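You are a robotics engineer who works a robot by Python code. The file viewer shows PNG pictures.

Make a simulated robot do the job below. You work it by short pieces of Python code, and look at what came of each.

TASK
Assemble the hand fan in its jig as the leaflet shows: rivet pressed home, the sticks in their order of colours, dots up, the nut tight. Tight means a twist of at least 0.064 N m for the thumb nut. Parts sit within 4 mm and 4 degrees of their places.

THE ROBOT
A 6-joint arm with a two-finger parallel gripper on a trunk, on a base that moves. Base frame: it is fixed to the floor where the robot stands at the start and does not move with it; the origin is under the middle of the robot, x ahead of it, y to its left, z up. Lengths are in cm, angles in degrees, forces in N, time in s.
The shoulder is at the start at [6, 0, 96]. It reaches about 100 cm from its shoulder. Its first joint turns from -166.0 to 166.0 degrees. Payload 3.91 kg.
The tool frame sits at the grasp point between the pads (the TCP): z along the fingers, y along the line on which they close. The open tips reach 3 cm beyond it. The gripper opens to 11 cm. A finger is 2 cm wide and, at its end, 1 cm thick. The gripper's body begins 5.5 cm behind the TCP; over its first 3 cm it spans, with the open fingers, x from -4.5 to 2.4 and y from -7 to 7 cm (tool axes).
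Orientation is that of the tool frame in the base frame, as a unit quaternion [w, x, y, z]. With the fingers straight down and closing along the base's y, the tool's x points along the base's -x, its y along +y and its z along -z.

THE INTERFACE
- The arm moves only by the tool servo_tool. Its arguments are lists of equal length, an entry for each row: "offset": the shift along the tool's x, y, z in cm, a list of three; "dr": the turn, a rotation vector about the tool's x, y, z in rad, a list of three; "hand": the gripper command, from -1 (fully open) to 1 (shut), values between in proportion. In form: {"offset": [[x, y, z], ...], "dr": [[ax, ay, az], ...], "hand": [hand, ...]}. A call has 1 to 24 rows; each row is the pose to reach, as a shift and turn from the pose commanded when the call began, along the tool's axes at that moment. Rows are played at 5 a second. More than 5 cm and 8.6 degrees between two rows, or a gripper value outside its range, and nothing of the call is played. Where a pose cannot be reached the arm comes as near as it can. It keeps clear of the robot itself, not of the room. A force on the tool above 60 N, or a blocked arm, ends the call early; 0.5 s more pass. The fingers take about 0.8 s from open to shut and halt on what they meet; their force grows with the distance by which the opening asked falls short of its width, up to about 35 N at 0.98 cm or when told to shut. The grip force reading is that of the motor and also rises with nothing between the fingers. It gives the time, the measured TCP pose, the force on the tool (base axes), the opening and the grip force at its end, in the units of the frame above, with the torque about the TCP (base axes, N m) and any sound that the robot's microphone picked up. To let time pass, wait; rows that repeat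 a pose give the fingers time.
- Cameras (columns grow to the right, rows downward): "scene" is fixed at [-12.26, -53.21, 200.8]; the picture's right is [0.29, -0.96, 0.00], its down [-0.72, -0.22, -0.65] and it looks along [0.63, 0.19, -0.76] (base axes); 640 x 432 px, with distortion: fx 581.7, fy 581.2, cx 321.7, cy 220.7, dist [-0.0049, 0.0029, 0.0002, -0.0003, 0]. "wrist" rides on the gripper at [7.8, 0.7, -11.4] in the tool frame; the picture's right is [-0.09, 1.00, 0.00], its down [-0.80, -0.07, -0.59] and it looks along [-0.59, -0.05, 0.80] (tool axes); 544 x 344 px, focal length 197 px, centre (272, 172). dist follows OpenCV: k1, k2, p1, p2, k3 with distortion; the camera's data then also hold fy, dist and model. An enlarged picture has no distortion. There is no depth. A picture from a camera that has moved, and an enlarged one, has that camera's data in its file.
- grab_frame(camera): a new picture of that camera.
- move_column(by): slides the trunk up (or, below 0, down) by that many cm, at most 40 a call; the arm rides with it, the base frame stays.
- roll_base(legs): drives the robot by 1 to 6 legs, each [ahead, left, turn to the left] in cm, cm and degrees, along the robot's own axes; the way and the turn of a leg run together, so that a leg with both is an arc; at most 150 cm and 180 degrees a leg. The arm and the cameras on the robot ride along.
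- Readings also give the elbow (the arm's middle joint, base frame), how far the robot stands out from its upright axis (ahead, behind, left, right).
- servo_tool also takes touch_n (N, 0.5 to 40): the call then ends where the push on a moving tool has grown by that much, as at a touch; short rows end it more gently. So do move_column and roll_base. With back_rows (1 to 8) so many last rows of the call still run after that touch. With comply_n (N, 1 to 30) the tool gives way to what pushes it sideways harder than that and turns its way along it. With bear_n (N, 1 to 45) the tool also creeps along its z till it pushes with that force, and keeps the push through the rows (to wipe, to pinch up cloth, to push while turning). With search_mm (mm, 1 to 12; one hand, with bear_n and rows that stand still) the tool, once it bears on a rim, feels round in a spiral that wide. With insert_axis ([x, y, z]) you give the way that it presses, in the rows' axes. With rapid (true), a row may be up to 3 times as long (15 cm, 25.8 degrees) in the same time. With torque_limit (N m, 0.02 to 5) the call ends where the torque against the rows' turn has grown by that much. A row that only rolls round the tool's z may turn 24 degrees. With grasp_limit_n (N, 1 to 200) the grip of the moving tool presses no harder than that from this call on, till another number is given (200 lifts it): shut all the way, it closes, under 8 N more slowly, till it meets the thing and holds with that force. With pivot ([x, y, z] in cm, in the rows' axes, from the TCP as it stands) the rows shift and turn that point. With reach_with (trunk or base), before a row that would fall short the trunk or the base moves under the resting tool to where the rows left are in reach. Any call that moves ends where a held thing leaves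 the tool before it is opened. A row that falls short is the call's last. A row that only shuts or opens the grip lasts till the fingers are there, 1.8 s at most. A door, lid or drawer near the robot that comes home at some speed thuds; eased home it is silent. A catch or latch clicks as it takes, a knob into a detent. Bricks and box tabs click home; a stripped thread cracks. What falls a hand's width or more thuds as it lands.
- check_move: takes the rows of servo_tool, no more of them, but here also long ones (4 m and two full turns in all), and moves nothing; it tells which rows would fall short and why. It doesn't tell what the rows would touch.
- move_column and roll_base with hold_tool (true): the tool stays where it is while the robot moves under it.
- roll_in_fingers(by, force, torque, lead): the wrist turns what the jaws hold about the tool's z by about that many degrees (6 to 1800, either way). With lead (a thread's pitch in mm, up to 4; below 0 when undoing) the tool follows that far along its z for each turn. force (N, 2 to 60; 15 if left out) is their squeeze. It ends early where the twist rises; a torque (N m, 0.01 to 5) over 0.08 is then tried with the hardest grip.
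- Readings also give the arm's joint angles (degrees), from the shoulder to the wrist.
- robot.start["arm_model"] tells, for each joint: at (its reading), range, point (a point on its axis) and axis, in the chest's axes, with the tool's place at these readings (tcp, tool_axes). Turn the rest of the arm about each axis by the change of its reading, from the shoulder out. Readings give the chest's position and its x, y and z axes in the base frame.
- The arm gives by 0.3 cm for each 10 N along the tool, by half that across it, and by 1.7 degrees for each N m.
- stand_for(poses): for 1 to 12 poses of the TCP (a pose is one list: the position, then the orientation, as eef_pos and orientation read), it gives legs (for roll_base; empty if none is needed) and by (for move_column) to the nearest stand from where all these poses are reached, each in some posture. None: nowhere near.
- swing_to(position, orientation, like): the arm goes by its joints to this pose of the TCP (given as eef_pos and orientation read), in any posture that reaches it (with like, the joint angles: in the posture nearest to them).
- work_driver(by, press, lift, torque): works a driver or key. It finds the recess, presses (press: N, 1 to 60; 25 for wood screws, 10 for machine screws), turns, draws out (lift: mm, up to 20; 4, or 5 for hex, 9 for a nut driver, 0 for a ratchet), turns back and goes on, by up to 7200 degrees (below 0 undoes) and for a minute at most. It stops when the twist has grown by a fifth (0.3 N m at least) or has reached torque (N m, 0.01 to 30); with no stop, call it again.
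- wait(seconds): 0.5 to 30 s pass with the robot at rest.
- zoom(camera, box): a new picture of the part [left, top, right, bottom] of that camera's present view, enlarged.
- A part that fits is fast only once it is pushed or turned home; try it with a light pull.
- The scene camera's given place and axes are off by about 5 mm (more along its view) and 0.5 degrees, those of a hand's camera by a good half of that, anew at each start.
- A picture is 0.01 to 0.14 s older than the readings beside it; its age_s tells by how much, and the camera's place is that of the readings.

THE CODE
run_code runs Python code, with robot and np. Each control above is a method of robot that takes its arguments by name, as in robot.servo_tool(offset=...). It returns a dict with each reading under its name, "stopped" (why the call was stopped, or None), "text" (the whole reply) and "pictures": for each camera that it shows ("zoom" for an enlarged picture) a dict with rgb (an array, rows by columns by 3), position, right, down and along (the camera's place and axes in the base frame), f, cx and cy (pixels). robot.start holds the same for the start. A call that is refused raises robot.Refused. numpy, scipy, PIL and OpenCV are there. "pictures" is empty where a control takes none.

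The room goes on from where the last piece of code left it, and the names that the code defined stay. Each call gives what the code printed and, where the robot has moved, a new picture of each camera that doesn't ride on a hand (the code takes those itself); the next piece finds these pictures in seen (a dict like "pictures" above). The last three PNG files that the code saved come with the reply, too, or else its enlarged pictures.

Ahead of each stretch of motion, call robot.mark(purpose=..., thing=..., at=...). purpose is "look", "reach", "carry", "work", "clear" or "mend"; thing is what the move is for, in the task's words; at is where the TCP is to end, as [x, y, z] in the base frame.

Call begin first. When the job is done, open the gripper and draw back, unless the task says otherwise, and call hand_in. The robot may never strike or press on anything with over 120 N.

Request:
begin()

```text
The code runs in /workdir/runs/start0.
time_s: 0.0
eef_pos: [43.81, 0.22, 114.74]
orientation: [0.001, 0.0, 1.0, -0.001]
force: [0.1, 0.1, -0.7]
ft_torque: [0.01, -0.01, -0.05]
opening: 11.01
grip_force: 0.1
joint angles: [-10.2, 8.1, 0.0, 80.4, 0.0, 91.5, 10.2]
elbow: [7.05, 0.46, 139.32]
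trunk travel left (down, up): [-37.5, 16.5]
robot x, y, heading: [-0.05, -0.04, 0.1]
stands out: [48.3, 28.0, 28.0, 28.0]
chest position: [0.09, 0.0, 95.94]
chest axes: [[1.0, 0.0, -0.0004], [0.0, 1.0, -0.0001], [0.0004, 0.0001, 1.0]]
at 0 s; pictures: scene
```

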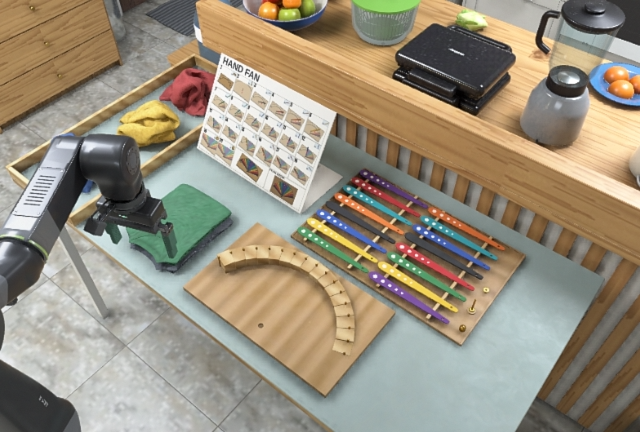

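```python
import numpy as np, cv2
from PIL import Image
print(robot.start.keys())
print({k:v for k,v in robot.start.items() if k not in('pictures',)})
def save(p,name):
    Image.fromarray(np.asarray(p['rgb']).astype(np.uint8)).save(name)
r=robot.zoom(camera='scene',box=[190,45,350,220]); save(r['pictures']['zoom'],'leaf.png'); print({k:v for k,v in r['pictures']['zoom'].items() if k!='rgb'}, r['pictures']['zoom']['rgb'].shape)
r=robot.zoom(camera='scene',box=[280,160,540,350]); save(r['pictures']['zoom'],'tray.png')
r=robot.zoom(camera='scene',box=[175,210,405,400]); save(r['pictures']['zoom'],'jig.png')
```

```text
dict_keys(['stopped', 'text', 'time_s', 'eef_pos', 'orientation', 'force', 'ft_torque', 'opening', 'grip_force', 'joint angles', 'elbow', 'trunk travel left (down, up)', 'robot x, y, heading', 'stands out', 'chest position', 'chest axes', 'pictures', 'arm_model'])
{'stopped': None, 'text': 'time_s: 0.0\neef_pos: [43.81, 0.22, 114.74]\norientation: [0.001, 0.0, 1.0, -0.001]\nforce: [0.1, 0.1, -0.7]\nft_torque: [0.01, -0.01, -0.05]\nopening: 11.01\ngrip_force: 0.1\njoint angles: [-10.2, 8.1, 0.0, 80.4, 0.0, 91.5, 10.2]\nelbow: [7.05, 0.46, 139.32]\ntrunk travel left (down, up): [-37.5, 16.5]\nrobot x, y, heading: [-0.05, -0.04, 0.1]\nstands out: [48.3, 28.0, 28.0, 28.0]\nchest position: [0.09, 0.0, 95.94]\nchest axes: [[1.0, 0.0, -0.0004], [0.0, 1.0, -0.0001], [0.0004, 0.0001, 1.0]]', 'time_s': 0.0, 'eef_pos': [43.81, 0.22, 114.74], 'orientation': [0.001, 0.0, 1.0, -0.001], 'force': [0.1, 0.1, -0.7], 'ft_torque': [0.01, -0.01, -0.05], 'opening': 11.01, 'grip_force': 0.1, 'joint angles': [-10.2, 8.1, 0.0, 80.4, 0.0, 91.5, 10.2], 'elbow': [7.05, 0.46, 139.32], 'trunk travel left (down, up)': [-37.5, 16.5], 'robot x, y, heading': [-0.05, -0.04, 0.1], 'stands out':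 [48.3, 28.0, 28.0, 28.0], 'chest position': [0.09, 0.0, 95.94], 'chest axes': [[1.0, 0.0, -0.0004], [0.0, 1.0, -0.0001], [0.0004, 0.0001, 1.0]], 'arm_model': {'at': [-10.18, 8.11, 0.0, 80.36, 0.0, 91.52, 10.17], 'range': [[-164.0, 164.0], [-84.0, 118.0], [0.0, 0.0], [2.0, 152.0], [-164.0, 164.0], [-115.0, 115.0], [-172.0, 172.0]], 'point': [[5.97, -0.01, -17.99], [5.96, -0.01, 0.01], [7.75, 0.31, 12.79], [7.05, 0.19, 43.29], [18.51, 2.25, 38.6], [43.75, 0.16, 39.27], [43.75, 0.17, 32.27]], 'axis': [[0.0004, 0.0001, -1.0], [-0.1767, 0.9843, 0.0], [0.0, 0.0, 0.0], [-0.1767, 0.9843, 0.0], [0.9839, 0.1767, 0.0271], [-0.1767, 0.9843, 0.0], [0.0005, 0.0001, -1.0]], 'slides': [False, False, False, False, False, False, False], 'tcp': [43.76, 0.17, 18.77], 'tool_axes': [[-1.0, -0.0002, -0.0005], [-0.0002, 1.0, 0.0001], [0.0005, 0.0001, -1.0]]}}
{'position': array([-12.26, -53.21, 200.8 ]), 'right': array([ 0.2898, -0.9571,  0.    ]), 'down': array([-0.724 , -0.2192, -0.6541]), 'along': array([ 0.626 ,  0.1896, -0.7564]), 'f': 1444.7, 'cx': 448.3, 'cy': 436.9, 'age_s': 0.094} (435, 640, 3)
at 0 s; pictures: leaf.png, tray.png, jig.png
```

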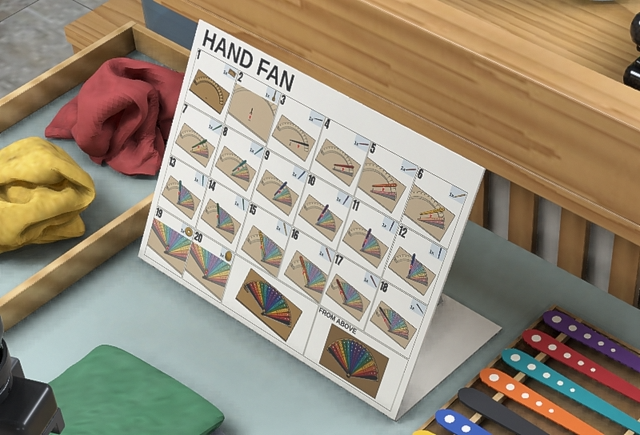

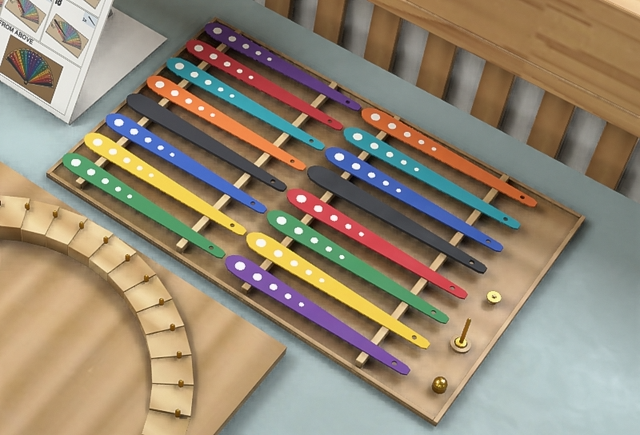

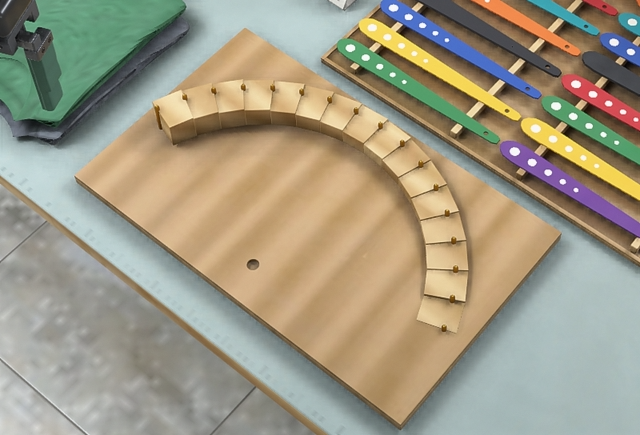

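```python
r=robot.zoom(camera='scene',box=[205,55,290,115]); save(r['pictures']['zoom'],'l1.png')
r=robot.zoom(camera='scene',box=[260,80,345,140]); save(r['pictures']['zoom'],'l2.png')
r=robot.zoom(camera='scene',box=[192,110,277,170]); save(r['pictures']['zoom'],'l3.png')
```

```text
at 0 s; pictures: l1.png, l2.png, l3.png
```

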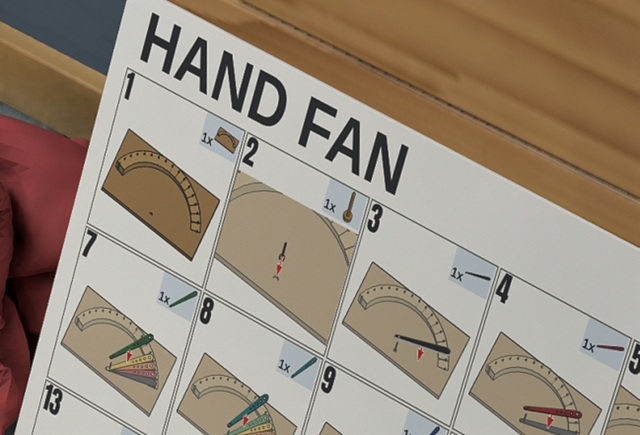

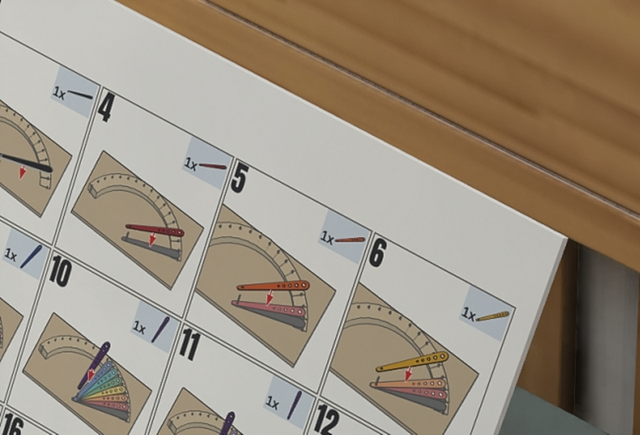

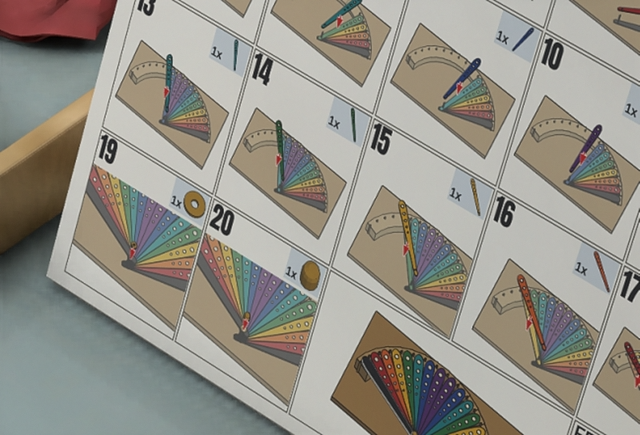

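```python
r=robot.zoom(camera='scene',box=[245,120,330,180]); save(r['pictures']['zoom'],'l4.png')
r=robot.zoom(camera='scene',box=[228,148,318,212]); save(r['pictures']['zoom'],'l5.png')
r=robot.zoom(camera='scene',box=[425,275,525,345]); save(r['pictures']['zoom'],'parts.png')
```

```text
at 0 s; pictures: l4.png, l5.png, parts.png
```

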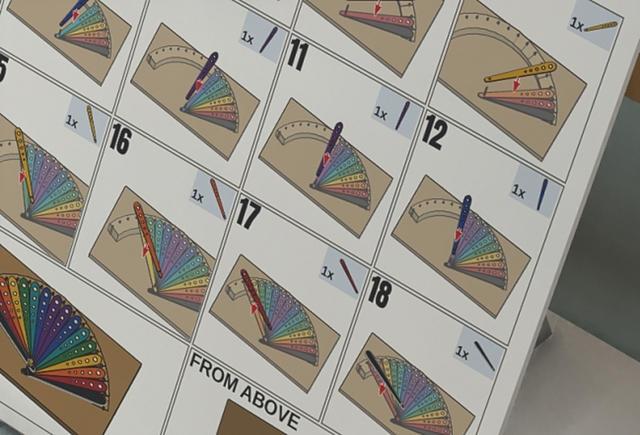

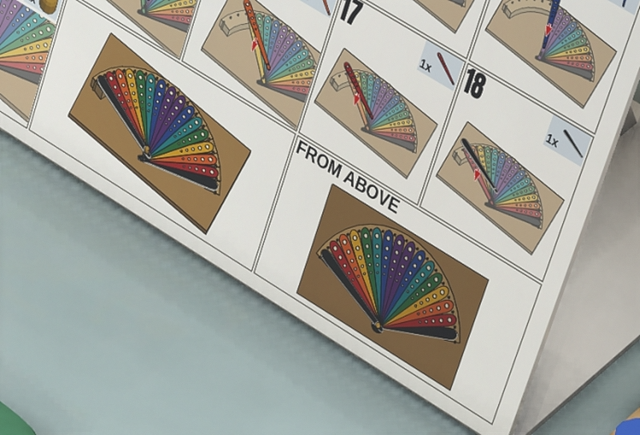

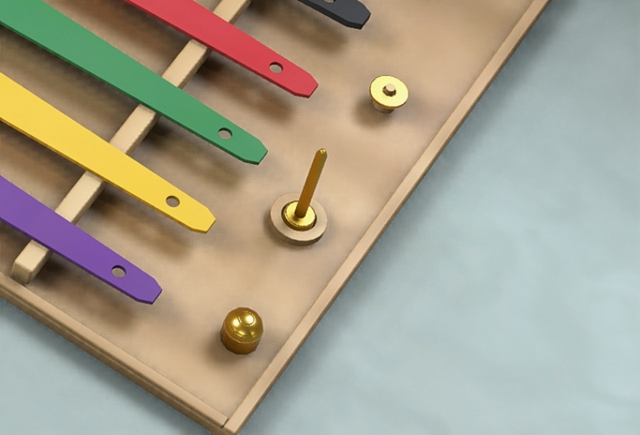

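```python
r=robot.grab_frame(camera='wrist'); save(r['pictures']['wrist'],'w0.png'); print({k:v for k,v in r['pictures']['wrist'].items() if k!='rgb'})
r=robot.zoom(camera='scene',box=[265,170,305,205]); save(r['pictures']['zoom'],'l6.png')
r=robot.zoom(camera='scene',box=[305,290,375,365]); save(r['pictures']['zoom'],'j2.png')
```

```text
{'position': array([ 36.11,   0.77, 126.04]), 'right': array([ 8.86e-02,  9.96e-01, -2.00e-04]), 'down': array([ 0.8006, -0.0711,  0.595 ]), 'along': array([ 0.5926, -0.0529, -0.8038]), 'f': 196.8, 'cx': 272.0, 'cy': 172.0, 'age_s': 0.031}
at 0 s; pictures: w0.png, l6.png, j2.png
```

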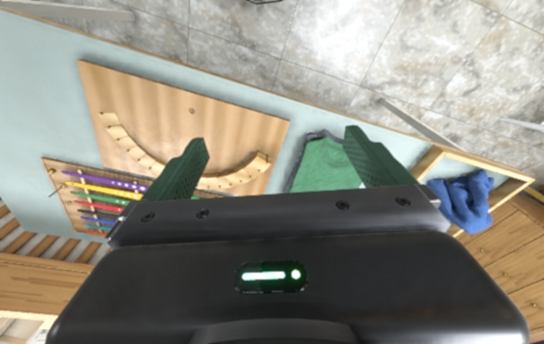

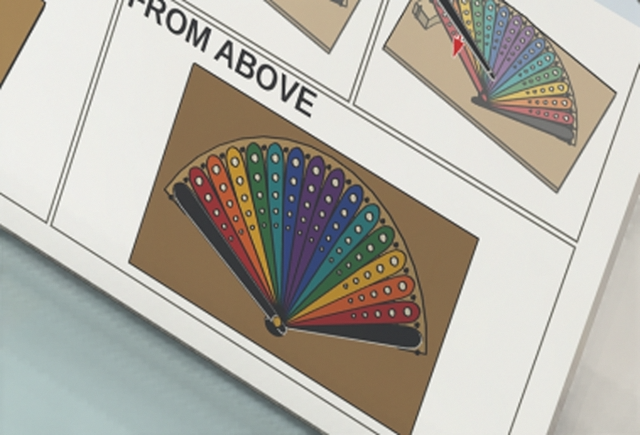

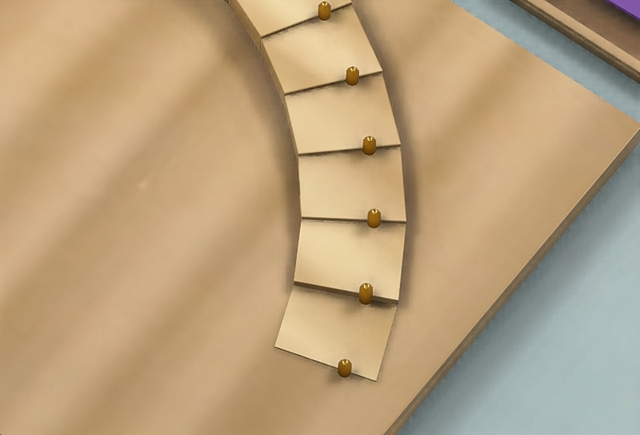

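```python
PICS={}
def Z(cam,box,name):
    r=robot.zoom(camera=cam,box=[int(b) for b in box]); p=r['pictures']['zoom']; PICS[name]=p; save(p,name+'.png'); return p
def G(cam,name):
    r=robot.grab_frame(camera=cam); p=r['pictures'][cam]; PICS[name]=p; save(p,name+'.png'); return p
def ray(p,u,v):
    if isinstance(p,str): p=PICS[p]
    d=np.array(p['along'])+np.array(p['right'])*(u-p['cx'])/p['f']+np.array(p['down'])*(v-p['cy'])/p.get('fy',p['f'])
    return np.array(p['position'],float), d/np.linalg.norm(d)
def proj(p,X):
    if isinstance(p,str): p=PICS[p]
    d=np.array(X,float)-p['position']; z=d@p['along']
    return np.array([p['cx']+p['f']*(d@p['right'])/z, p['cy']+p.get('fy',p['f'])*(d@p['down'])/z])
def onz(p,u,v,z):
    o,d=ray(p,u,v); return o+d*(z-o[2])/d[2]
def tri(*obs):
    A=np.zeros((3,3));b=np.zeros(3)
    rs=[ray(*o) for o in obs]
    for o,d in rs:
        M=np.eye(3)-np.outer(d,d);A+=M;b+=M@o
    X=np.linalg.solve(A,b)
    return X,[float(np.linalg.norm(np.cross(X-o,d))) for o,d in rs]
np.set_printoptions(precision=3,suppress=True,linewidth=150)
for n,b in [('wa',[70,50,200,170]),('wb',[170,80,300,200]),('wc',[30,140,160,245])]:
    p=Z('wrist',b,n); print({k:v for k,v in p.items() if k!='rgb'},p['rgb'].shape)
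```

```text
{'position': array([ 36.11,   0.77, 126.04]), 'right': array([ 0.089,  0.996, -0.   ]), 'down': array([ 0.801, -0.071,  0.595]), 'along': array([ 0.593, -0.053, -0.804]), 'f': 564.2, 'cx': 664.7, 'cy': 349.7, 'age_s': 0.031} (344, 544, 3)
{'position': array([ 36.11,   0.77, 126.04]), 'right': array([ 0.089,  0.996, -0.   ]), 'down': array([ 0.801, -0.071,  0.595]), 'along': array([ 0.593, -0.053, -0.804]), 'f': 564.2, 'cx': 378.1, 'cy': 263.7, 'age_s': 0.031} (344, 544, 3)
{'position': array([ 36.11,   0.77, 126.04]), 'right': array([ 0.089,  0.996, -0.   ]), 'down': array([ 0.801, -0.071,  0.595]), 'along': array([ 0.593, -0.053, -0.804]), 'f': 644.8, 'cx': 851.9, 'cy': 104.8, 'age_s': 0.031} (344, 544, 3)
at 0 s; pictures: wa.png, wb.png, wc.png
```

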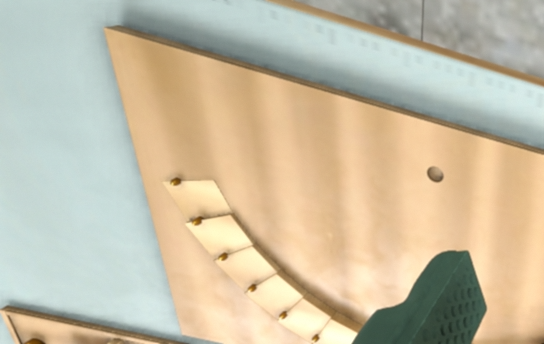

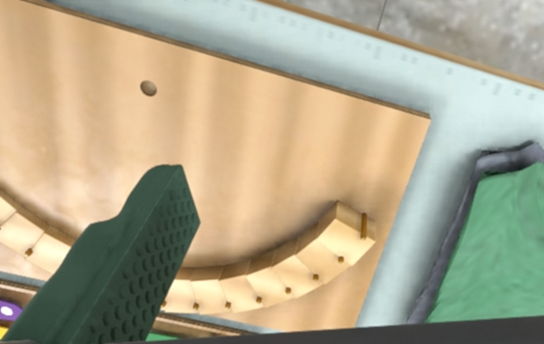

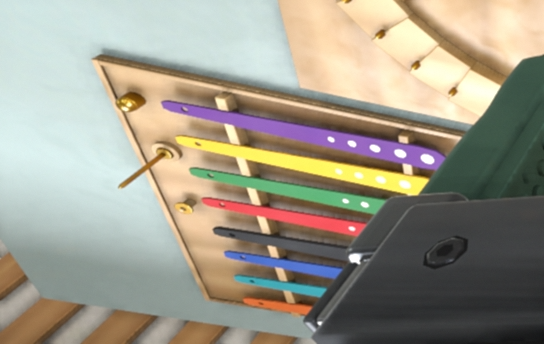

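```python
def Zpt(cam,u,v,name,w=None):
    W,H=(640,432) if cam=='scene' else (544,344)
    w=w or W/6; h=w*H/W
    l=min(max(u-w/2,0),W-w); t=min(max(v-h/2,0),H-h)
    return Z(cam,[round(l),round(t),round(l+w),round(t+h)],name)
Zpt('scene',240,300,'s_hole',130)
Zpt('scene',345,360,'s_jr',130)
Zpt('scene',470,312,'s_parts')
```

```text
at 0 s; pictures: s_hole.png, s_jr.png, s_parts.png
```

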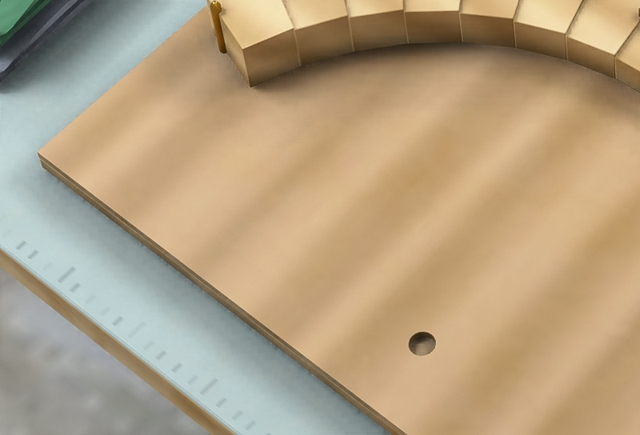

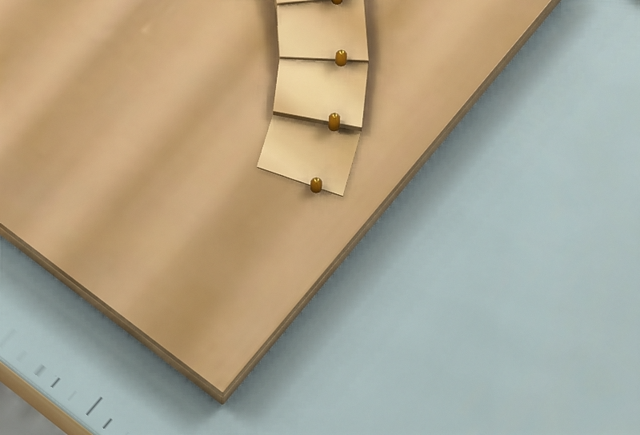

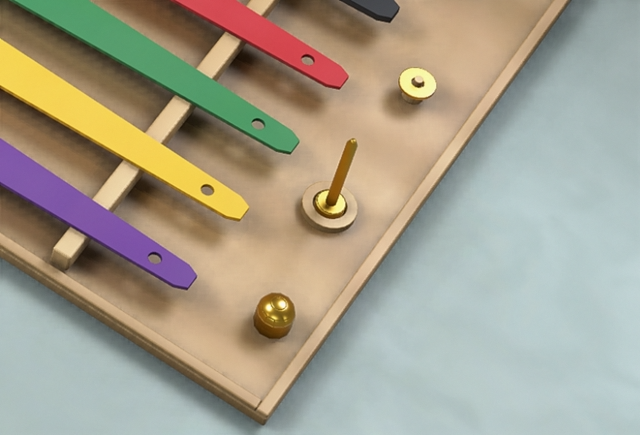

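```python
print('hole',tri(('s_hole',422,343.5),('wa',435,174)))
print('cornerL',tri(('s_hole',37.5,152.5),('wb',431,119)))
print('cornerR',tri(('s_jr',223,393),('wa',105.5,29)))
print('pin0',tri(('s_jr',316.5,181),('wa',173.5,182)))
print('rivet tip',tri(('s_parts',353,141),('wc',120,187)))
print('washer',tri(('s_parts',418,82),('wc',184,208)))
print('nut',tri(('s_parts',275,312),('wc',129,102)))
print('purple hole',tri(('s_parts',154.5,258),('wc',184.5,109)))
print('yellow hole',tri(('s_parts',207.5,189),('wc',197,145)))
print('green hole',tri(('s_parts',258,124),('wc',210,176)))
print('red hole',tri(('s_parts',307.5,60),('wc',221.5,206)))
print('tray corner',tri(('s_parts',264,418),('wc',93,59)))
```

```text
hole (array([ 50.446, -19.03 ,  81.719]), [0.567663473499968, 0.5676634734999599])
cornerL (array([55.069,  3.297, 81.723]), [0.6176241827008615, 0.6176241827008658])
cornerR (array([ 38.466, -38.375,  81.673]), [0.4753979631674196, 0.4753979631674021])
pin0 (array([ 49.059, -39.69 ,  82.278]), [0.563243840249244, 0.563243840249253])
rivet tip (array([ 69.69 , -65.922,  85.571]), [0.42166951002788433, 0.4216695100278673])
washer (array([ 76.265, -68.568,  81.453]), [0.4261334300201356, 0.42613343002011367])
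nut (array([ 63.835, -64.432,  81.36 ]), [0.4956653980319422, 0.49566539803194254])
purple hole (array([ 64.65 , -59.559,  81.797]), [0.4568511718918243, 0.4568511718918409])
yellow hole (array([ 68.408, -61.076,  81.907]), [0.39340810153257305, 0.3934081015325824])
green hole (array([ 72.123, -62.578,  81.825]), [0.3853976358848996, 0.3853976358849518])
red hole (array([ 75.868, -64.082,  81.839]), [0.33764176911222477, 0.33764176911226174])
tray corner (array([ 59.573, -64.711,  80.852]), [0.36897060175331536, 0.36897060175331914])
at 0 s; pictures: none, as the robot has not moved
```

```python
G('scene','s0')
PICS['w0']=robot.grab_frame(camera='wrist')['pictures']['wrist']
for n,(u,v) in dict(edgeA=(75,228),edgeB=(200,325),edgeC=(320,428),farR=(602,277),rightedge=(520,431),trayNL=(291,237),trayNR=(461,344),trayFR=(526,257),trayFL=(362,168),leafL=(197,149),leafR=(301,213),leafBack=(343,178)).items():
    print(n,onz('s0',u,v,80.3))
for n,(u,v) in dict(leg1=(106,317)).items(): print(n,onz('s0',u,v,0))
print(onz('w0',0,11,80.3),onz('w0',300,107,80.3),onz('w0',430,143,80.3))
Z('scene',[0,150,330,432],'s_left')
Z('scene',[300,60,640,300],'s_back')
```

```text
edgeA [65.592 40.205 80.3  ]
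edgeB [47.79  -4.874 80.3  ]
edgeC [ 32.414 -39.304  80.3  ]
farR [ 89.976 -96.254  80.3  ]
rightedge [ 43.899 -79.418  80.3  ]
trayNL [ 79.568 -16.82   80.3  ]
trayNR [ 60.673 -64.8    80.3  ]
trayFR [ 90.905 -77.429  80.3  ]
trayFL [110.77  -28.462  80.3  ]
leafL [104.225  22.013  80.3  ]
leafR [ 88.506 -16.699  80.3  ]
leafBack [105.086 -24.178  80.3  ]
leg1 [80.289 64.789  0.   ]
[ 29.558 -47.843  80.3  ] [51.692  5.904 80.3  ] [64.107 39.614 80.3  ]
at 0 s; pictures: s0.png, s_left.png, s_back.png
```

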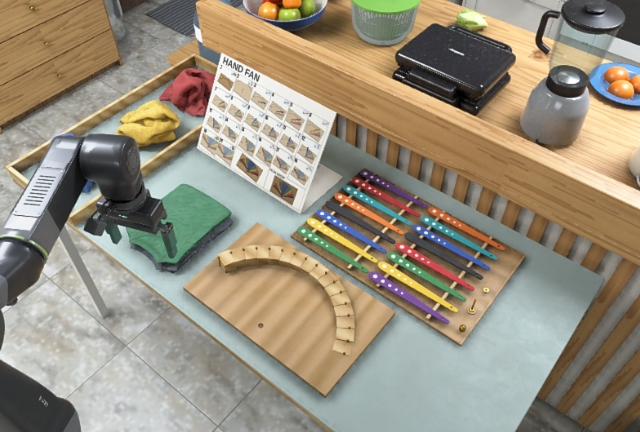

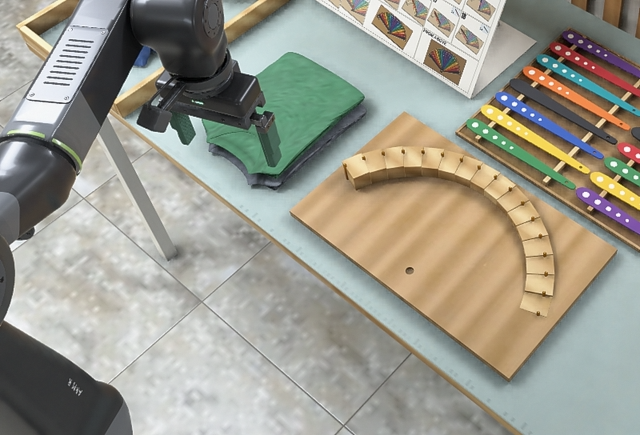

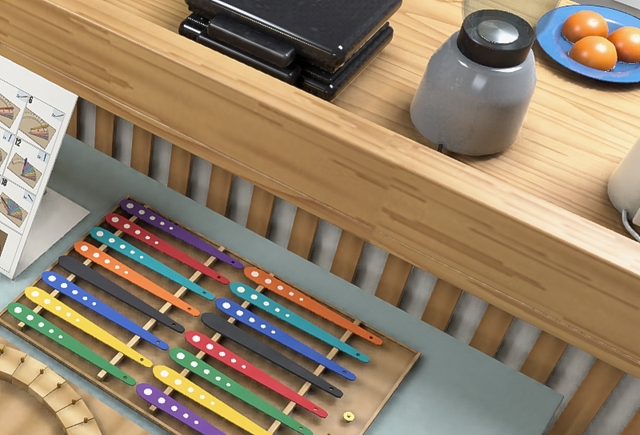

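```python
from scipy.spatial.transform import Rotation as Rot
def Rdown(h):
    h=np.radians(h); x=np.array([np.cos(h),np.sin(h),0]); z=np.array([0,0,-1.]); return np.column_stack([x,np.cross(z,x),z])
def q_of(R):
    q=Rot.from_matrix(R).as_quat(); return [float(q[3]),float(q[0]),float(q[1]),float(q[2])]
def R_of(q): return Rot.from_quat([q[1],q[2],q[3],q[0]]).as_matrix()
TH=-21.5
U=np.array([np.cos(np.radians(TH)),np.sin(np.radians(TH)),0]);V=np.array([-U[1],U[0],0])
def uv(X): return np.array([X@U,X@V,X[2]])
def xy(u,v,z): return U*u+V*v+np.array([0,0,z])
Z('scene',[340,160,460,241],'t1'); Z('scene',[400,195,520,276],'t2')
def pose(u,v,z,h): return [float(a) for a in xy(u,v,z)]+q_of(Rdown(h))
ps=[pose(108.5,-24,85,TH-90),pose(108.5,-1,85,TH-90),pose(108.5,-24,90,TH-90),pose(89,-36,88,TH-90),pose(54,0.8,88,TH-90),pose(56,-5.7,85,TH+110),pose(56,7.3,88,TH+250),pose(61,0.8,88,TH+180),pose(54,0.8,95,TH+180)]
r=robot.stand_for(poses=ps); print(r['text'])
```

```text
legs: [[30.0, -37.5, 0.0], [0.0, 0.0, 15.0]]
by: -10.0
at 0 s; pictures: scene, t1.png, t2.png
```

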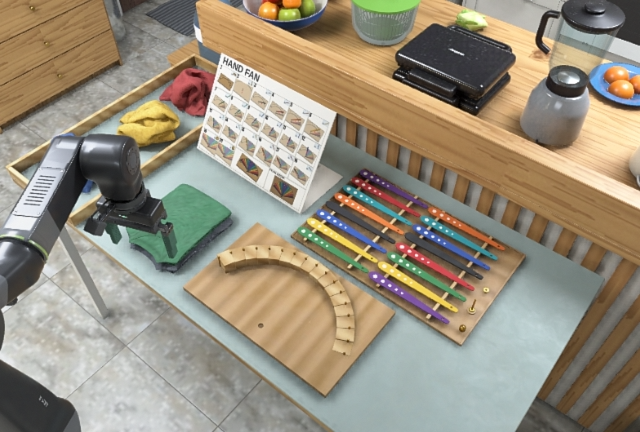

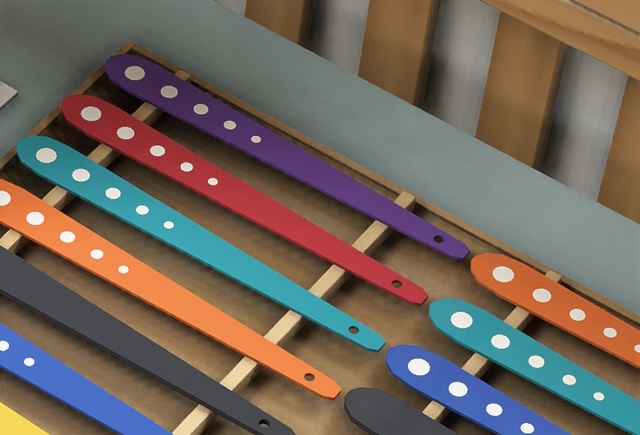

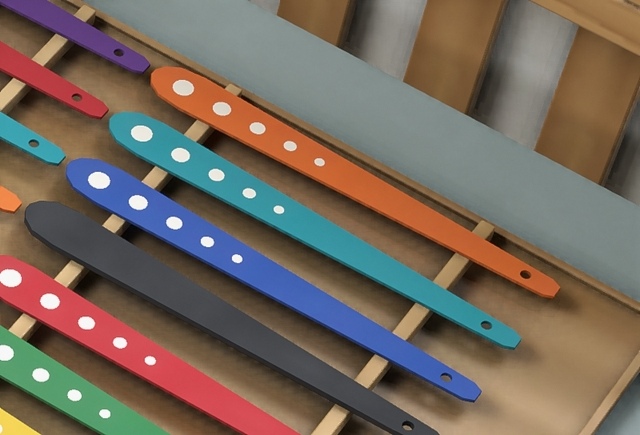

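```python
for n,o in dict(purpleL=('t1',438.5,239.5),redL=('t1',397,284),tealL=('t1',354,330),orangeL=('t1',309,377),blackL=('t1',264,424),pdot=('t1',134,73),orangeR=('t2',525,274),tealR=('t2',486,325),blueR=('t2',446.5,377),blackR=('t2',407,426),odot=('t2',183,88),otip=('t2',559,292),oend=('t2',152,73),redR=('s_parts',307.5,60),purpleR=('s_parts',154.5,258),railR=('t2',487,225),railR2=('t2',235,89),hole=('s_hole',422,343.5)).items():
    print(n,uv(onz(*o,81.8)))
print('table back edge',uv(onz('t2',320,55,80.3)),uv(onz('t2',630,210,80.3)))
for z in (100,105,110,115,120):
    print(z,'counter lower',uv(onz('s0',400,146,z)),'upper',uv(onz('s0',400,110,z)))
```

```text
purpleL [110.711  -8.354  81.8  ]
redL [106.746  -8.329  81.8  ]
tealL [102.747  -8.299  81.8  ]
orangeL [98.733 -8.227 81.8  ]
blackL [94.822 -8.158 81.8  ]
pdot [110.917  11.224  81.8  ]
orangeR [110.53  -31.736  81.8  ]
tealR [106.516 -31.716  81.8  ]
blueR [102.542 -31.707  81.8  ]
blackR [ 98.828 -31.614  81.8  ]
odot [110.68  -12.254  81.8  ]
otip [110.544 -33.553  81.8  ]
oend [110.583 -10.455  81.8  ]
redR [ 94.49  -31.646  81.8  ]
purpleR [ 82.492 -31.538  81.8  ]
railR [112.171 -28.821  81.8  ]
railR2 [112.281 -14.39   81.8  ]
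hole [54.486  0.889 81.8  ]
table back edge [118.457 -16.171  80.3  ] [118.836 -33.698  80.3  ]
100 counter lower [108.953   0.06  100.   ] upper [121.283   8.165 100.   ]
105 counter lower [103.95   -2.621 105.   ] upper [115.669   5.081 105.   ]
110 counter lower [ 98.947  -5.303 110.   ] upper [110.054   1.997 110.   ]
115 counter lower [ 93.944  -7.985 115.   ] upper [104.44   -1.086 115.   ]
120 counter lower [ 88.941 -10.666 120.   ] upper [ 98.825  -4.17  120.   ]
at 0 s; pictures: none, as the robot has not moved
```

```python
Z('scene',[160,0,400,162],'c1'); Z('wrist',[0,190,150,344],'c2'); Z('wrist',[400,100,544,344],'c3')
```

```text
at 0 s; pictures: c1.png, c2.png, c3.png
```

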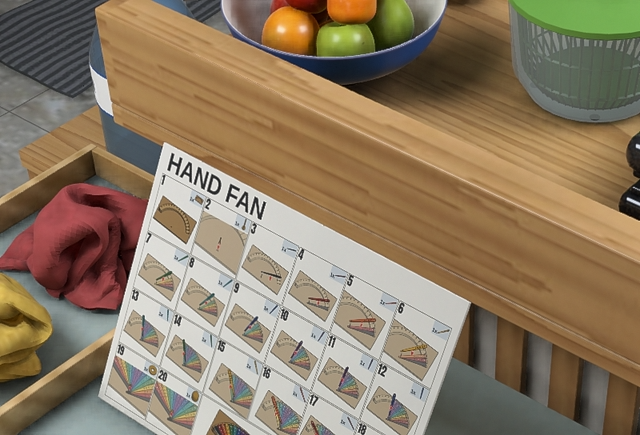

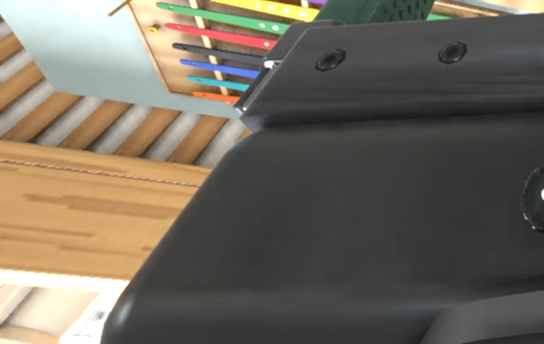

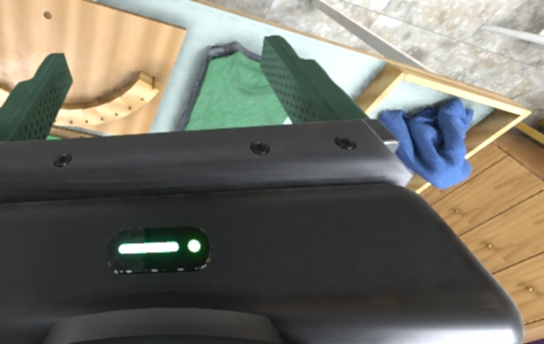

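```python
def edge2d(a,b):
    (o1,d1),(o2,d2)=ray(*a),ray(*b)
    o1,d1,o2,d2=[uv(k)[[0,2]] for k in (o1,d1,o2,d2)]
    t=np.linalg.solve(np.column_stack([d1,-d2]),o2-o1); return o1+t[0]*d1
print('lower',edge2d(('c1',600,372),('c2',100,156)))
print('seam',edge2d(('c1',600,350),('c2',100,174)))
print('upper',edge2d(('c1',600,222),('c2',70,275)))
print('table back',edge2d(('t2',630,210),('c2',130,103)))
print('leaflet top', uv(tri(('c1',471,303),('c1',471.01,303))[0]))
am=robot.start['arm_model']
for p in am['point']: print(p)
```

```text
lower [120.721  88.152]
seam [121.339  90.515]
upper [126.592 102.108]
table back [119.661  79.402]
leaflet top [  8.095 -54.001 200.8  ]
[5.97, -0.01, -17.99]
[5.96, -0.01, 0.01]
[7.75, 0.31, 12.79]
[7.05, 0.19, 43.29]
[18.51, 2.25, 38.6]
[43.75, 0.16, 39.27]
[43.75, 0.17, 32.27]
at 0 s; pictures: none, as the robot has not moved
```

```python
from scipy.optimize import least_squares
AT=np.array(am['at']);PT=np.array(am['point']);AX=np.array(am['axis']);RG=np.array(am['range']);TCP0=np.array(am['tcp']);TA0=np.array(am['tool_axes']).T
def fk(q):
    R=np.eye(3);t=np.zeros(3);pts=[]
    for i in range(7):
        pts.append(R@PT[i]+t)
        if i==2: continue
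        Ri=Rot.from_rotvec(AX[i]/np.linalg.norm(AX[i])*np.radians(q[i]-AT[i])).as_matrix()
        t=t+R@(PT[i]-Ri@PT[i]);R=R@Ri
    return R@TCP0+t,R@TA0,pts
def ik(p,R,stand,q0=None):
    su,sv,hd,cz=stand
    Rb=Rot.from_euler('z',hd,degrees=True).as_matrix();c=xy(su,sv,cz)
    pl=Rb.T@(p-c);Rl=Rb.T@R
    idx=[0,1,3,4,5,6]
    if q0 is None:
        a=np.degrees(np.arctan2(pl[1],pl[0]-6));h=np.degrees(np.arctan2(Rl[1,0],Rl[0,0]))%360
        q0=np.array([-a-10,20,0,80,0,80,180-h+a+10])
    def f(x):
        q=np.zeros(7);q[idx]=x;t,Rr,_=fk(q);return np.r_[t-pl,30*Rot.from_matrix(Rr.T@Rl).as_rotvec()]
    x0=np.clip(q0[idx],RG[idx,0]+.1,RG[idx,1]-.1)
    s=least_squares(f,x0,bounds=(RG[idx,0],RG[idx,1]));q=np.zeros(7);q[idx]=s.x
    return q,np.linalg.norm(s.fun)
tests={'farR':(110.3,-24.7,84.6,-90),'farL':(110.3,-1.3,84.6,-90),'farLup':(110.3,-1.3,88,-90),'nut':(83,-36.5,84,-90),'hole':(54,0.8,86,180),'st1':(56,-5.8,85,108),'st8':(61,0.8,87,180),'st16':(56,7.5,88,252),'nuton':(54,0.8,90,180)}
for stand in [(26,-13,TH,96),(27,-13,TH,104),(28,-13,TH,104),(28,-13,TH,96)]:
    print(stand)
    for n,(u,v,z,h) in tests.items():
        q,e=ik(xy(u,v,z),Rdown(TH+h),stand);print('  ',n,q.round(0),round(e,2))
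```

```text
(26, -13, -21.5, 96)
   farR [  4.  83.   0.   2.  -0.  95. -94.] 0.53
   farL [-13.  83.   0.   2.  -0.  95. -77.] 0.54
   farLup [-13.  80.   0.   2.  -0.  97. -77.] 0.92
   nut [  18.   48.    0.   76.   -0.   56. -108.] 0.0
   hole [-47.  17.   0. 127.   0.  36.  47.] 0.0
   st1 [-32.  18.   0. 129.   0.  33. 104.] 0.0
   st8 [-37.  22.   0. 117.   0.  41.  37.] 0.0
   st16 [-52.  20.   0. 117.   0.  43. -20.] 0.0
   nuton [-47.  10.   0. 124.   0.  46.  47.] 0.0
(27, -13, -21.5, 104)
   farR [  4.  85.   0.   9.  -0.  86. -94.] 0.0
   farL [-13.  85.   0.   9.   0.  86. -77.] 0.0
   farLup [-13.  83.   0.   8.   0.  89. -77.] 0.0
   nut [  18.   55.    0.   79.   -0.   46. -108.] 0.0
   hole [-48.  34.   0. 131.   0.  15.  48.] 0.0
   st1 [-33.  36.   0. 133.   0.  11. 105.] 0.0
   st8 [-38.  34.   0. 121.   0.  25.  38.] 0.0
   st16 [-54.  32.   0. 122.   0.  26. -18.] 0.0
   nuton [-48.  25.   0. 130.   0.  25.  48.] 0.0
(28, -13, -21.5, 104)
   farR [  4.  82.   0.  15.  -0.  82. -94.] 0.0
   farL [-14.  82.   0.  15.   0.  82. -76.] 0.0
   farLup [-14.  80.   0.  15.   0.  85. -76.] 0.0
   nut [  19.   54.    0.   81.   -0.   45. -109.] 0.0
   hole [-50.  34.   0. 132.   0.  14.  50.] 0.0
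   st1 [-34.  36.   0. 134.   0.  10. 106.] 0.0
   st8 [-39.  34.   0. 123.   0.  24.  39.] 0.0
   st16 [-55.  32.   0. 123.   0.  25. -17.] 0.0
   nuton [-50.  24.   0. 131.   0.  25.  50.] 0.0
(28, -13, -21.5, 96)
   farR [  4.  78.   0.  12.  -0.  90. -94.] 0.0
   farL [-14.  78.   0.  12.   0.  90. -76.] 0.0
   farLup [-14.  77.   0.   9.   0.  94. -76.] 0.0
   nut [  19.   46.    0.   79.   -0.   55. -109.] 0.0
   hole [-50.  16.   0. 129.   0.  35.  50.] 0.0
   st1 [-34.  16.   0. 131.   0.  32. 106.] 0.0
   st8 [-39.  20.   0. 119.   0.  41.  39.] 0.0
   st16 [-55.  18.   0. 119.   0.  43. -17.] 0.0
   nuton [-50.   8.   0. 126.   0.  46.  50.] 0.0
at 0 s; pictures: none, as the robot has not moved
```

```python
def leg_to(r,X,hd):
    x,y,h=r['robot x, y, heading']; d=np.array([X[0]-x,X[1]-y]); th=np.radians(hd-h); a=-(np.radians(h)+th/2)
    l=np.array([[np.cos(a),-np.sin(a)],[np.sin(a),np.cos(a)]])@d/np.sinc(th/2/np.pi)
    return [float(l[0]),float(l[1]),float(hd-h)]
leg=leg_to(robot.start,xy(15,-13,0),TH);print(leg)
robot.mark(purpose='reach',thing='rivet',at=[float(a) for a in xy(58.8,-12.8,114.7)])
LAST=robot.roll_base(legs=[leg]);print(LAST['text'])
G('wrist','w1');G('scene','s1')
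```

```text
[12.413434578489403, -15.624224855965148, -21.6]
time_s: 1.9
eef_pos: [50.37, -33.36, 114.72]
orientation: [0.0, 0.183, 0.983, 0.0]
force: [0.1, 0.7, -0.9]
ft_torque: [0.0, -0.01, 0.03]
opening: 11.01
grip_force: 0.1
joint angles: [-10.2, 8.1, 0.0, 80.3, 0.0, 91.6, 10.2]
elbow: [16.05, -20.25, 139.15]
trunk travel left (down, up): [-37.5, 16.5]
robot x, y, heading: [9.12, -18.19, -21.0]
stands out: [48.4, 28.0, 28.0, 28.0]
chest position: [9.31, -17.78, 96.06]
chest axes: [[0.9328, -0.3603, -0.0004], [0.3603, 0.9328, 0.0], [0.0004, -0.0002, 1.0]]
at 2 s; pictures: scene, w1.png, s1.png
```

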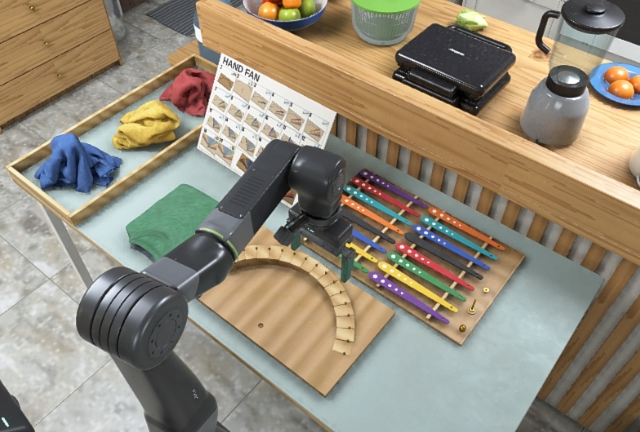

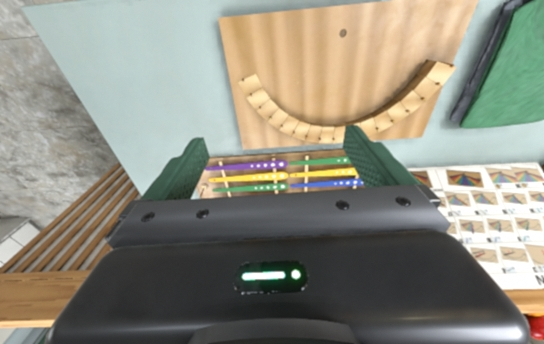

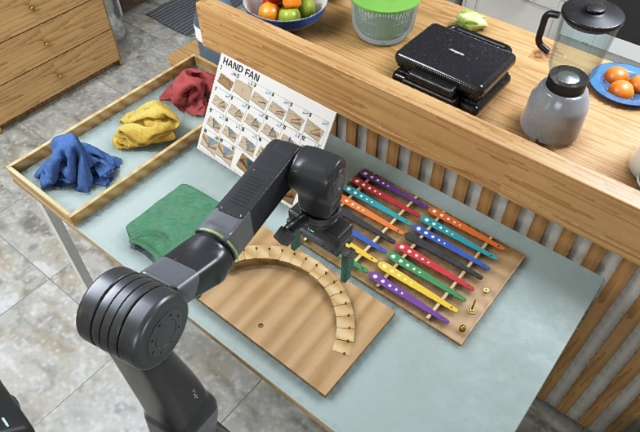

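```python
Z('wrist',[300,5,391,62],'w1_hole'); Z('wrist',[225,65,345,145],'w1_r'); Z('wrist',[330,50,470,145],'w1_l'); Z('wrist',[195,145,375,205],'w1_t')
Z('scene',[0,280,260,432],'s1_trunk')
for X in [xy(15,-13,78),xy(21,-13,78),xy(21,-13,96),xy(33,-13,78),xy(43,-13,30),xy(43,15,30),xy(43,-13,10),xy(15,15,30)]: print(uv(X),proj('s1',X))
```

```text
[ 15. -13.  78.] [178.305 513.62 ]
[ 21. -13.  78.] [200.748 488.045]
[ 21. -13.  96.] [184.687 456.805]
[ 33. -13.  78.] [242.246 440.756]
[ 43. -13.  30.] [284.395 475.453]
[43. 15. 30.] [213.862 415.305]
[ 43. -13.  10.] [287.55  496.415]
[15. 15. 30.] [141.36 492.76]
at 2 s; pictures: w1_l.png, w1_t.png, s1_trunk.png
```

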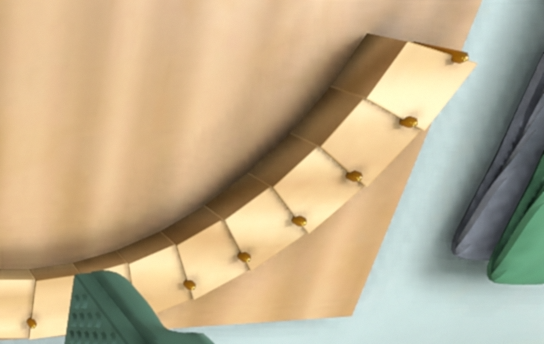

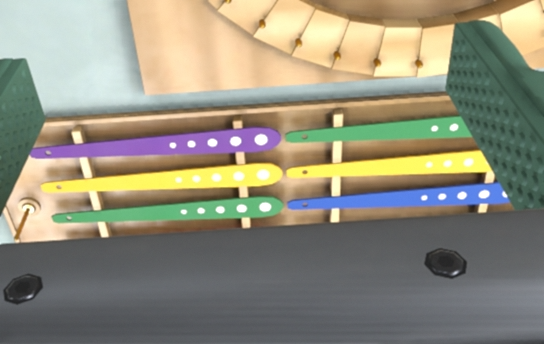

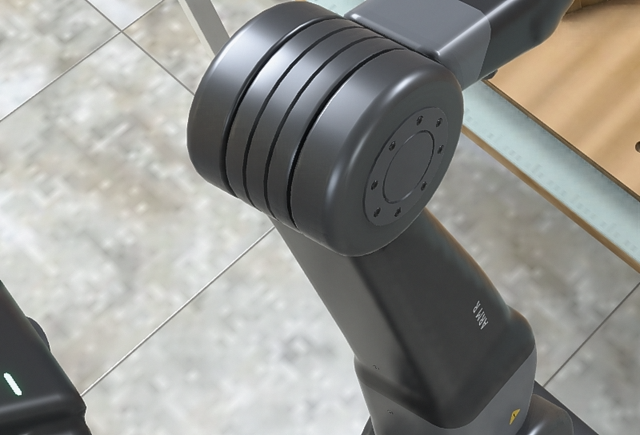

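```python
Z('scene',[170,360,276,432],'s1_b')
for z in (20,40,70,78,85):
    print(z,uv(onz('s1_trunk',537,381,z)),uv(onz('s1_trunk',590,434,z)),uv(onz('s1_trunk',370,420,z)))
```

```text
20 [44.602 16.703 20.   ] [43.903  6.652 20.   ] [27.923 29.689 20.   ]
40 [40.563  8.882 40.   ] [39.942 -0.057 40.   ] [25.73  20.432 40.   ]
70 [34.506 -2.85  70.   ] [ 34.    -10.121  70.   ] [22.44   6.545 70.   ]
78 [32.89  -5.978 78.   ] [ 32.416 -12.805  78.   ] [21.562  2.842 78.   ]
85 [31.477 -8.716 85.   ] [ 31.029 -15.153  85.   ] [20.795 -0.398 85.   ]
at 2 s; pictures: s1_b.png
```

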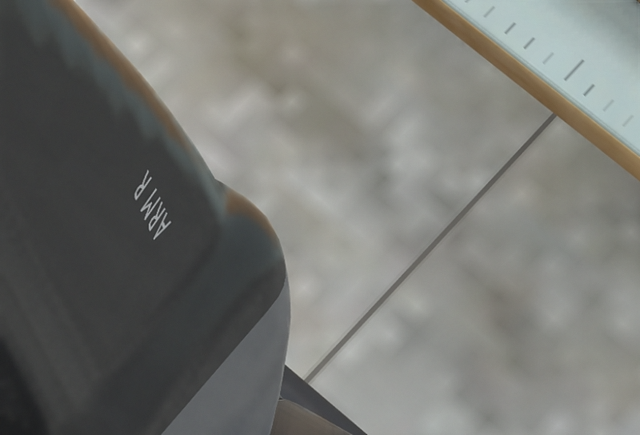

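```python
robot.mark(purpose='reach',thing='rivet',at=[50.4,-33.4,121.7])
LAST=robot.move_column(by=7);print(LAST['text'])
G('wrist','w2');G('scene','s2')
Z('wrist',[290,10,381,67],'w2_hole'); Z('wrist',[225,60,345,135],'w2_r'); Z('wrist',[330,45,450,125],'w2_l');
Z('scene',[130,330,290,432],'s2_b')
```

```text
time_s: 3.3
eef_pos: [50.28, -33.46, 121.69]
orientation: [0.0, 0.183, 0.983, 0.0]
force: [-0.1, -0.3, -0.4]
ft_torque: [0.01, -0.02, -0.01]
opening: 11.01
grip_force: 0.2
joint angles: [-10.2, 8.2, 0.0, 80.4, 0.0, 91.4, 10.2]
elbow: [16.09, -20.19, 146.36]
trunk travel left (down, up): [-44.5, 9.5]
robot x, y, heading: [9.14, -18.2, -21.0]
stands out: [48.4, 28.0, 28.0, 28.0]
chest position: [9.54, -17.85, 103.01]
chest axes: [[0.9329, -0.3602, -0.0004], [0.3602, 0.9329, -0.0001], [0.0004, -0.0001, 1.0]]
at 3 s; pictures: scene, w2_r.png, w2_l.png, s2_b.png
```

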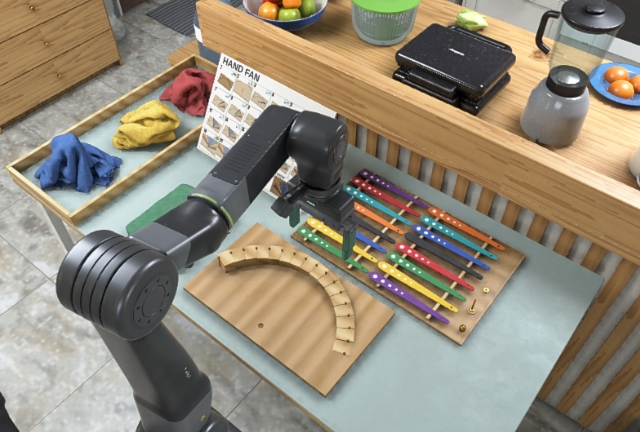

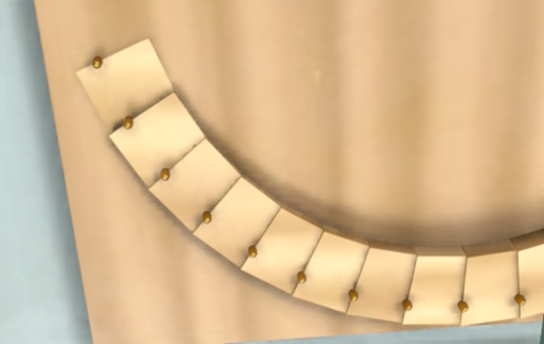

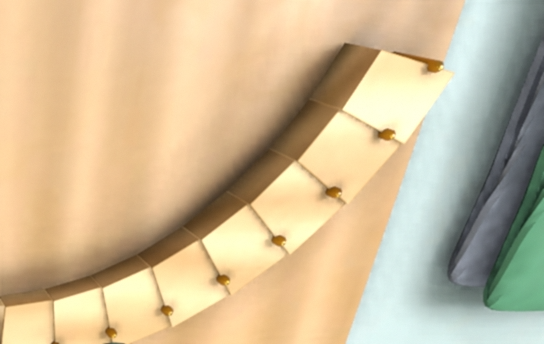

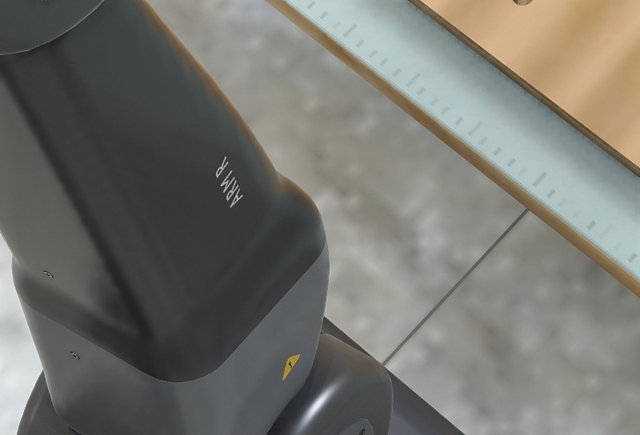

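```python
for z in (60,70,75,78,82):
    print(z,uv(onz('s1_b',286,365,z)),uv(onz('s1_b',364,434,z)),'|',uv(onz('s2_b',326,317,z+7)),uv(onz('s2_b',465,434,z+7)))
print(uv(onz('s2_b',268,0,80.3)),uv(onz('s2_b',639,284,80.3)))
print(uv(np.r_[LAST['robot x, y, heading'][:2],0]))
print(uv(tri(('w1_hole',257,169),('wa',435,174))[0]))
```

```text
60 [36.461  1.272 60.   ] [36.395 -3.221 60.   ] | [36.714  2.146 67.   ] [36.741 -9.155 67.   ]
70 [34.447 -2.654 70.   ] [34.385 -6.828 70.   ] | [34.575 -2.051 77.   ] [ 34.6   -12.507  77.   ]
75 [33.439 -4.617 75.   ] [33.38  -8.631 75.   ] | [33.506 -4.149 82.   ] [ 33.529 -14.183  82.   ]
78 [32.835 -5.794 78.   ] [32.777 -9.713 78.   ] | [32.864 -5.408 85.   ] [ 32.887 -15.188  85.   ]
82 [32.029 -7.365 82.   ] [ 31.973 -11.155  82.   ] | [32.009 -7.086 89.   ] [ 32.03  -16.529  89.   ]
[45.489 13.201 80.3  ] [ 45.707 -15.412  80.3  ]
[ 15.174 -13.584   0.   ]
[53.323  0.814 81.699]
at 3 s; pictures: none, as the robot has not moved
```

```python
print('right leg foot',uv(onz('w0',128,12,0)),'left',uv(onz('w0',380,101,0)))
x,y,h=LAST['robot x, y, heading']
tgt=xy(26.6,-13.2,0)
leg=leg_to(LAST,tgt,h);print(leg)
robot.mark(purpose='reach',thing='rivet',at=[61.1,-37.2,121.7])
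LAST=robot.roll_base(legs=[leg],touch_n=10);print(LAST['text'])
print(uv(np.r_[LAST['robot x, y, heading'][:2],0]))
G('wrist','w3');G('scene','s3');Z('scene',[150,300,350,432],'s3_b')
```

```text
right leg foot [ 48.074 -56.406  -0.   ] left [50.333 89.724  0.   ]
[11.428575105019533, 0.28405747470121817, 0.0]
time_s: 6.1
eef_pos: [61.26, -37.27, 121.69]
orientation: [-0.001, 0.183, 0.983, 0.0]
force: [-0.4, 0.5, 0.3]
ft_torque: [-0.02, 0.0, -0.01]
opening: 11.01
grip_force: 0.1
joint angles: [-10.1, 8.1, 0.0, 80.4, 0.0, 91.5, 10.1]
elbow: [26.87, -23.94, 146.46]
trunk travel left (down, up): [-44.5, 9.5]
robot x, y, heading: [20.22, -21.63, -20.9]
stands out: [48.4, 28.0, 28.0, 28.0]
chest position: [20.39, -21.67, 102.99]
chest axes: [[0.9329, -0.3603, -0.0008], [0.3603, 0.9329, -0.0001], [0.0008, -0.0002, 1.0]]
[ 26.74  -12.714   0.   ]
at 6 s; pictures: scene, w3.png, s3.png, s3_b.png
```

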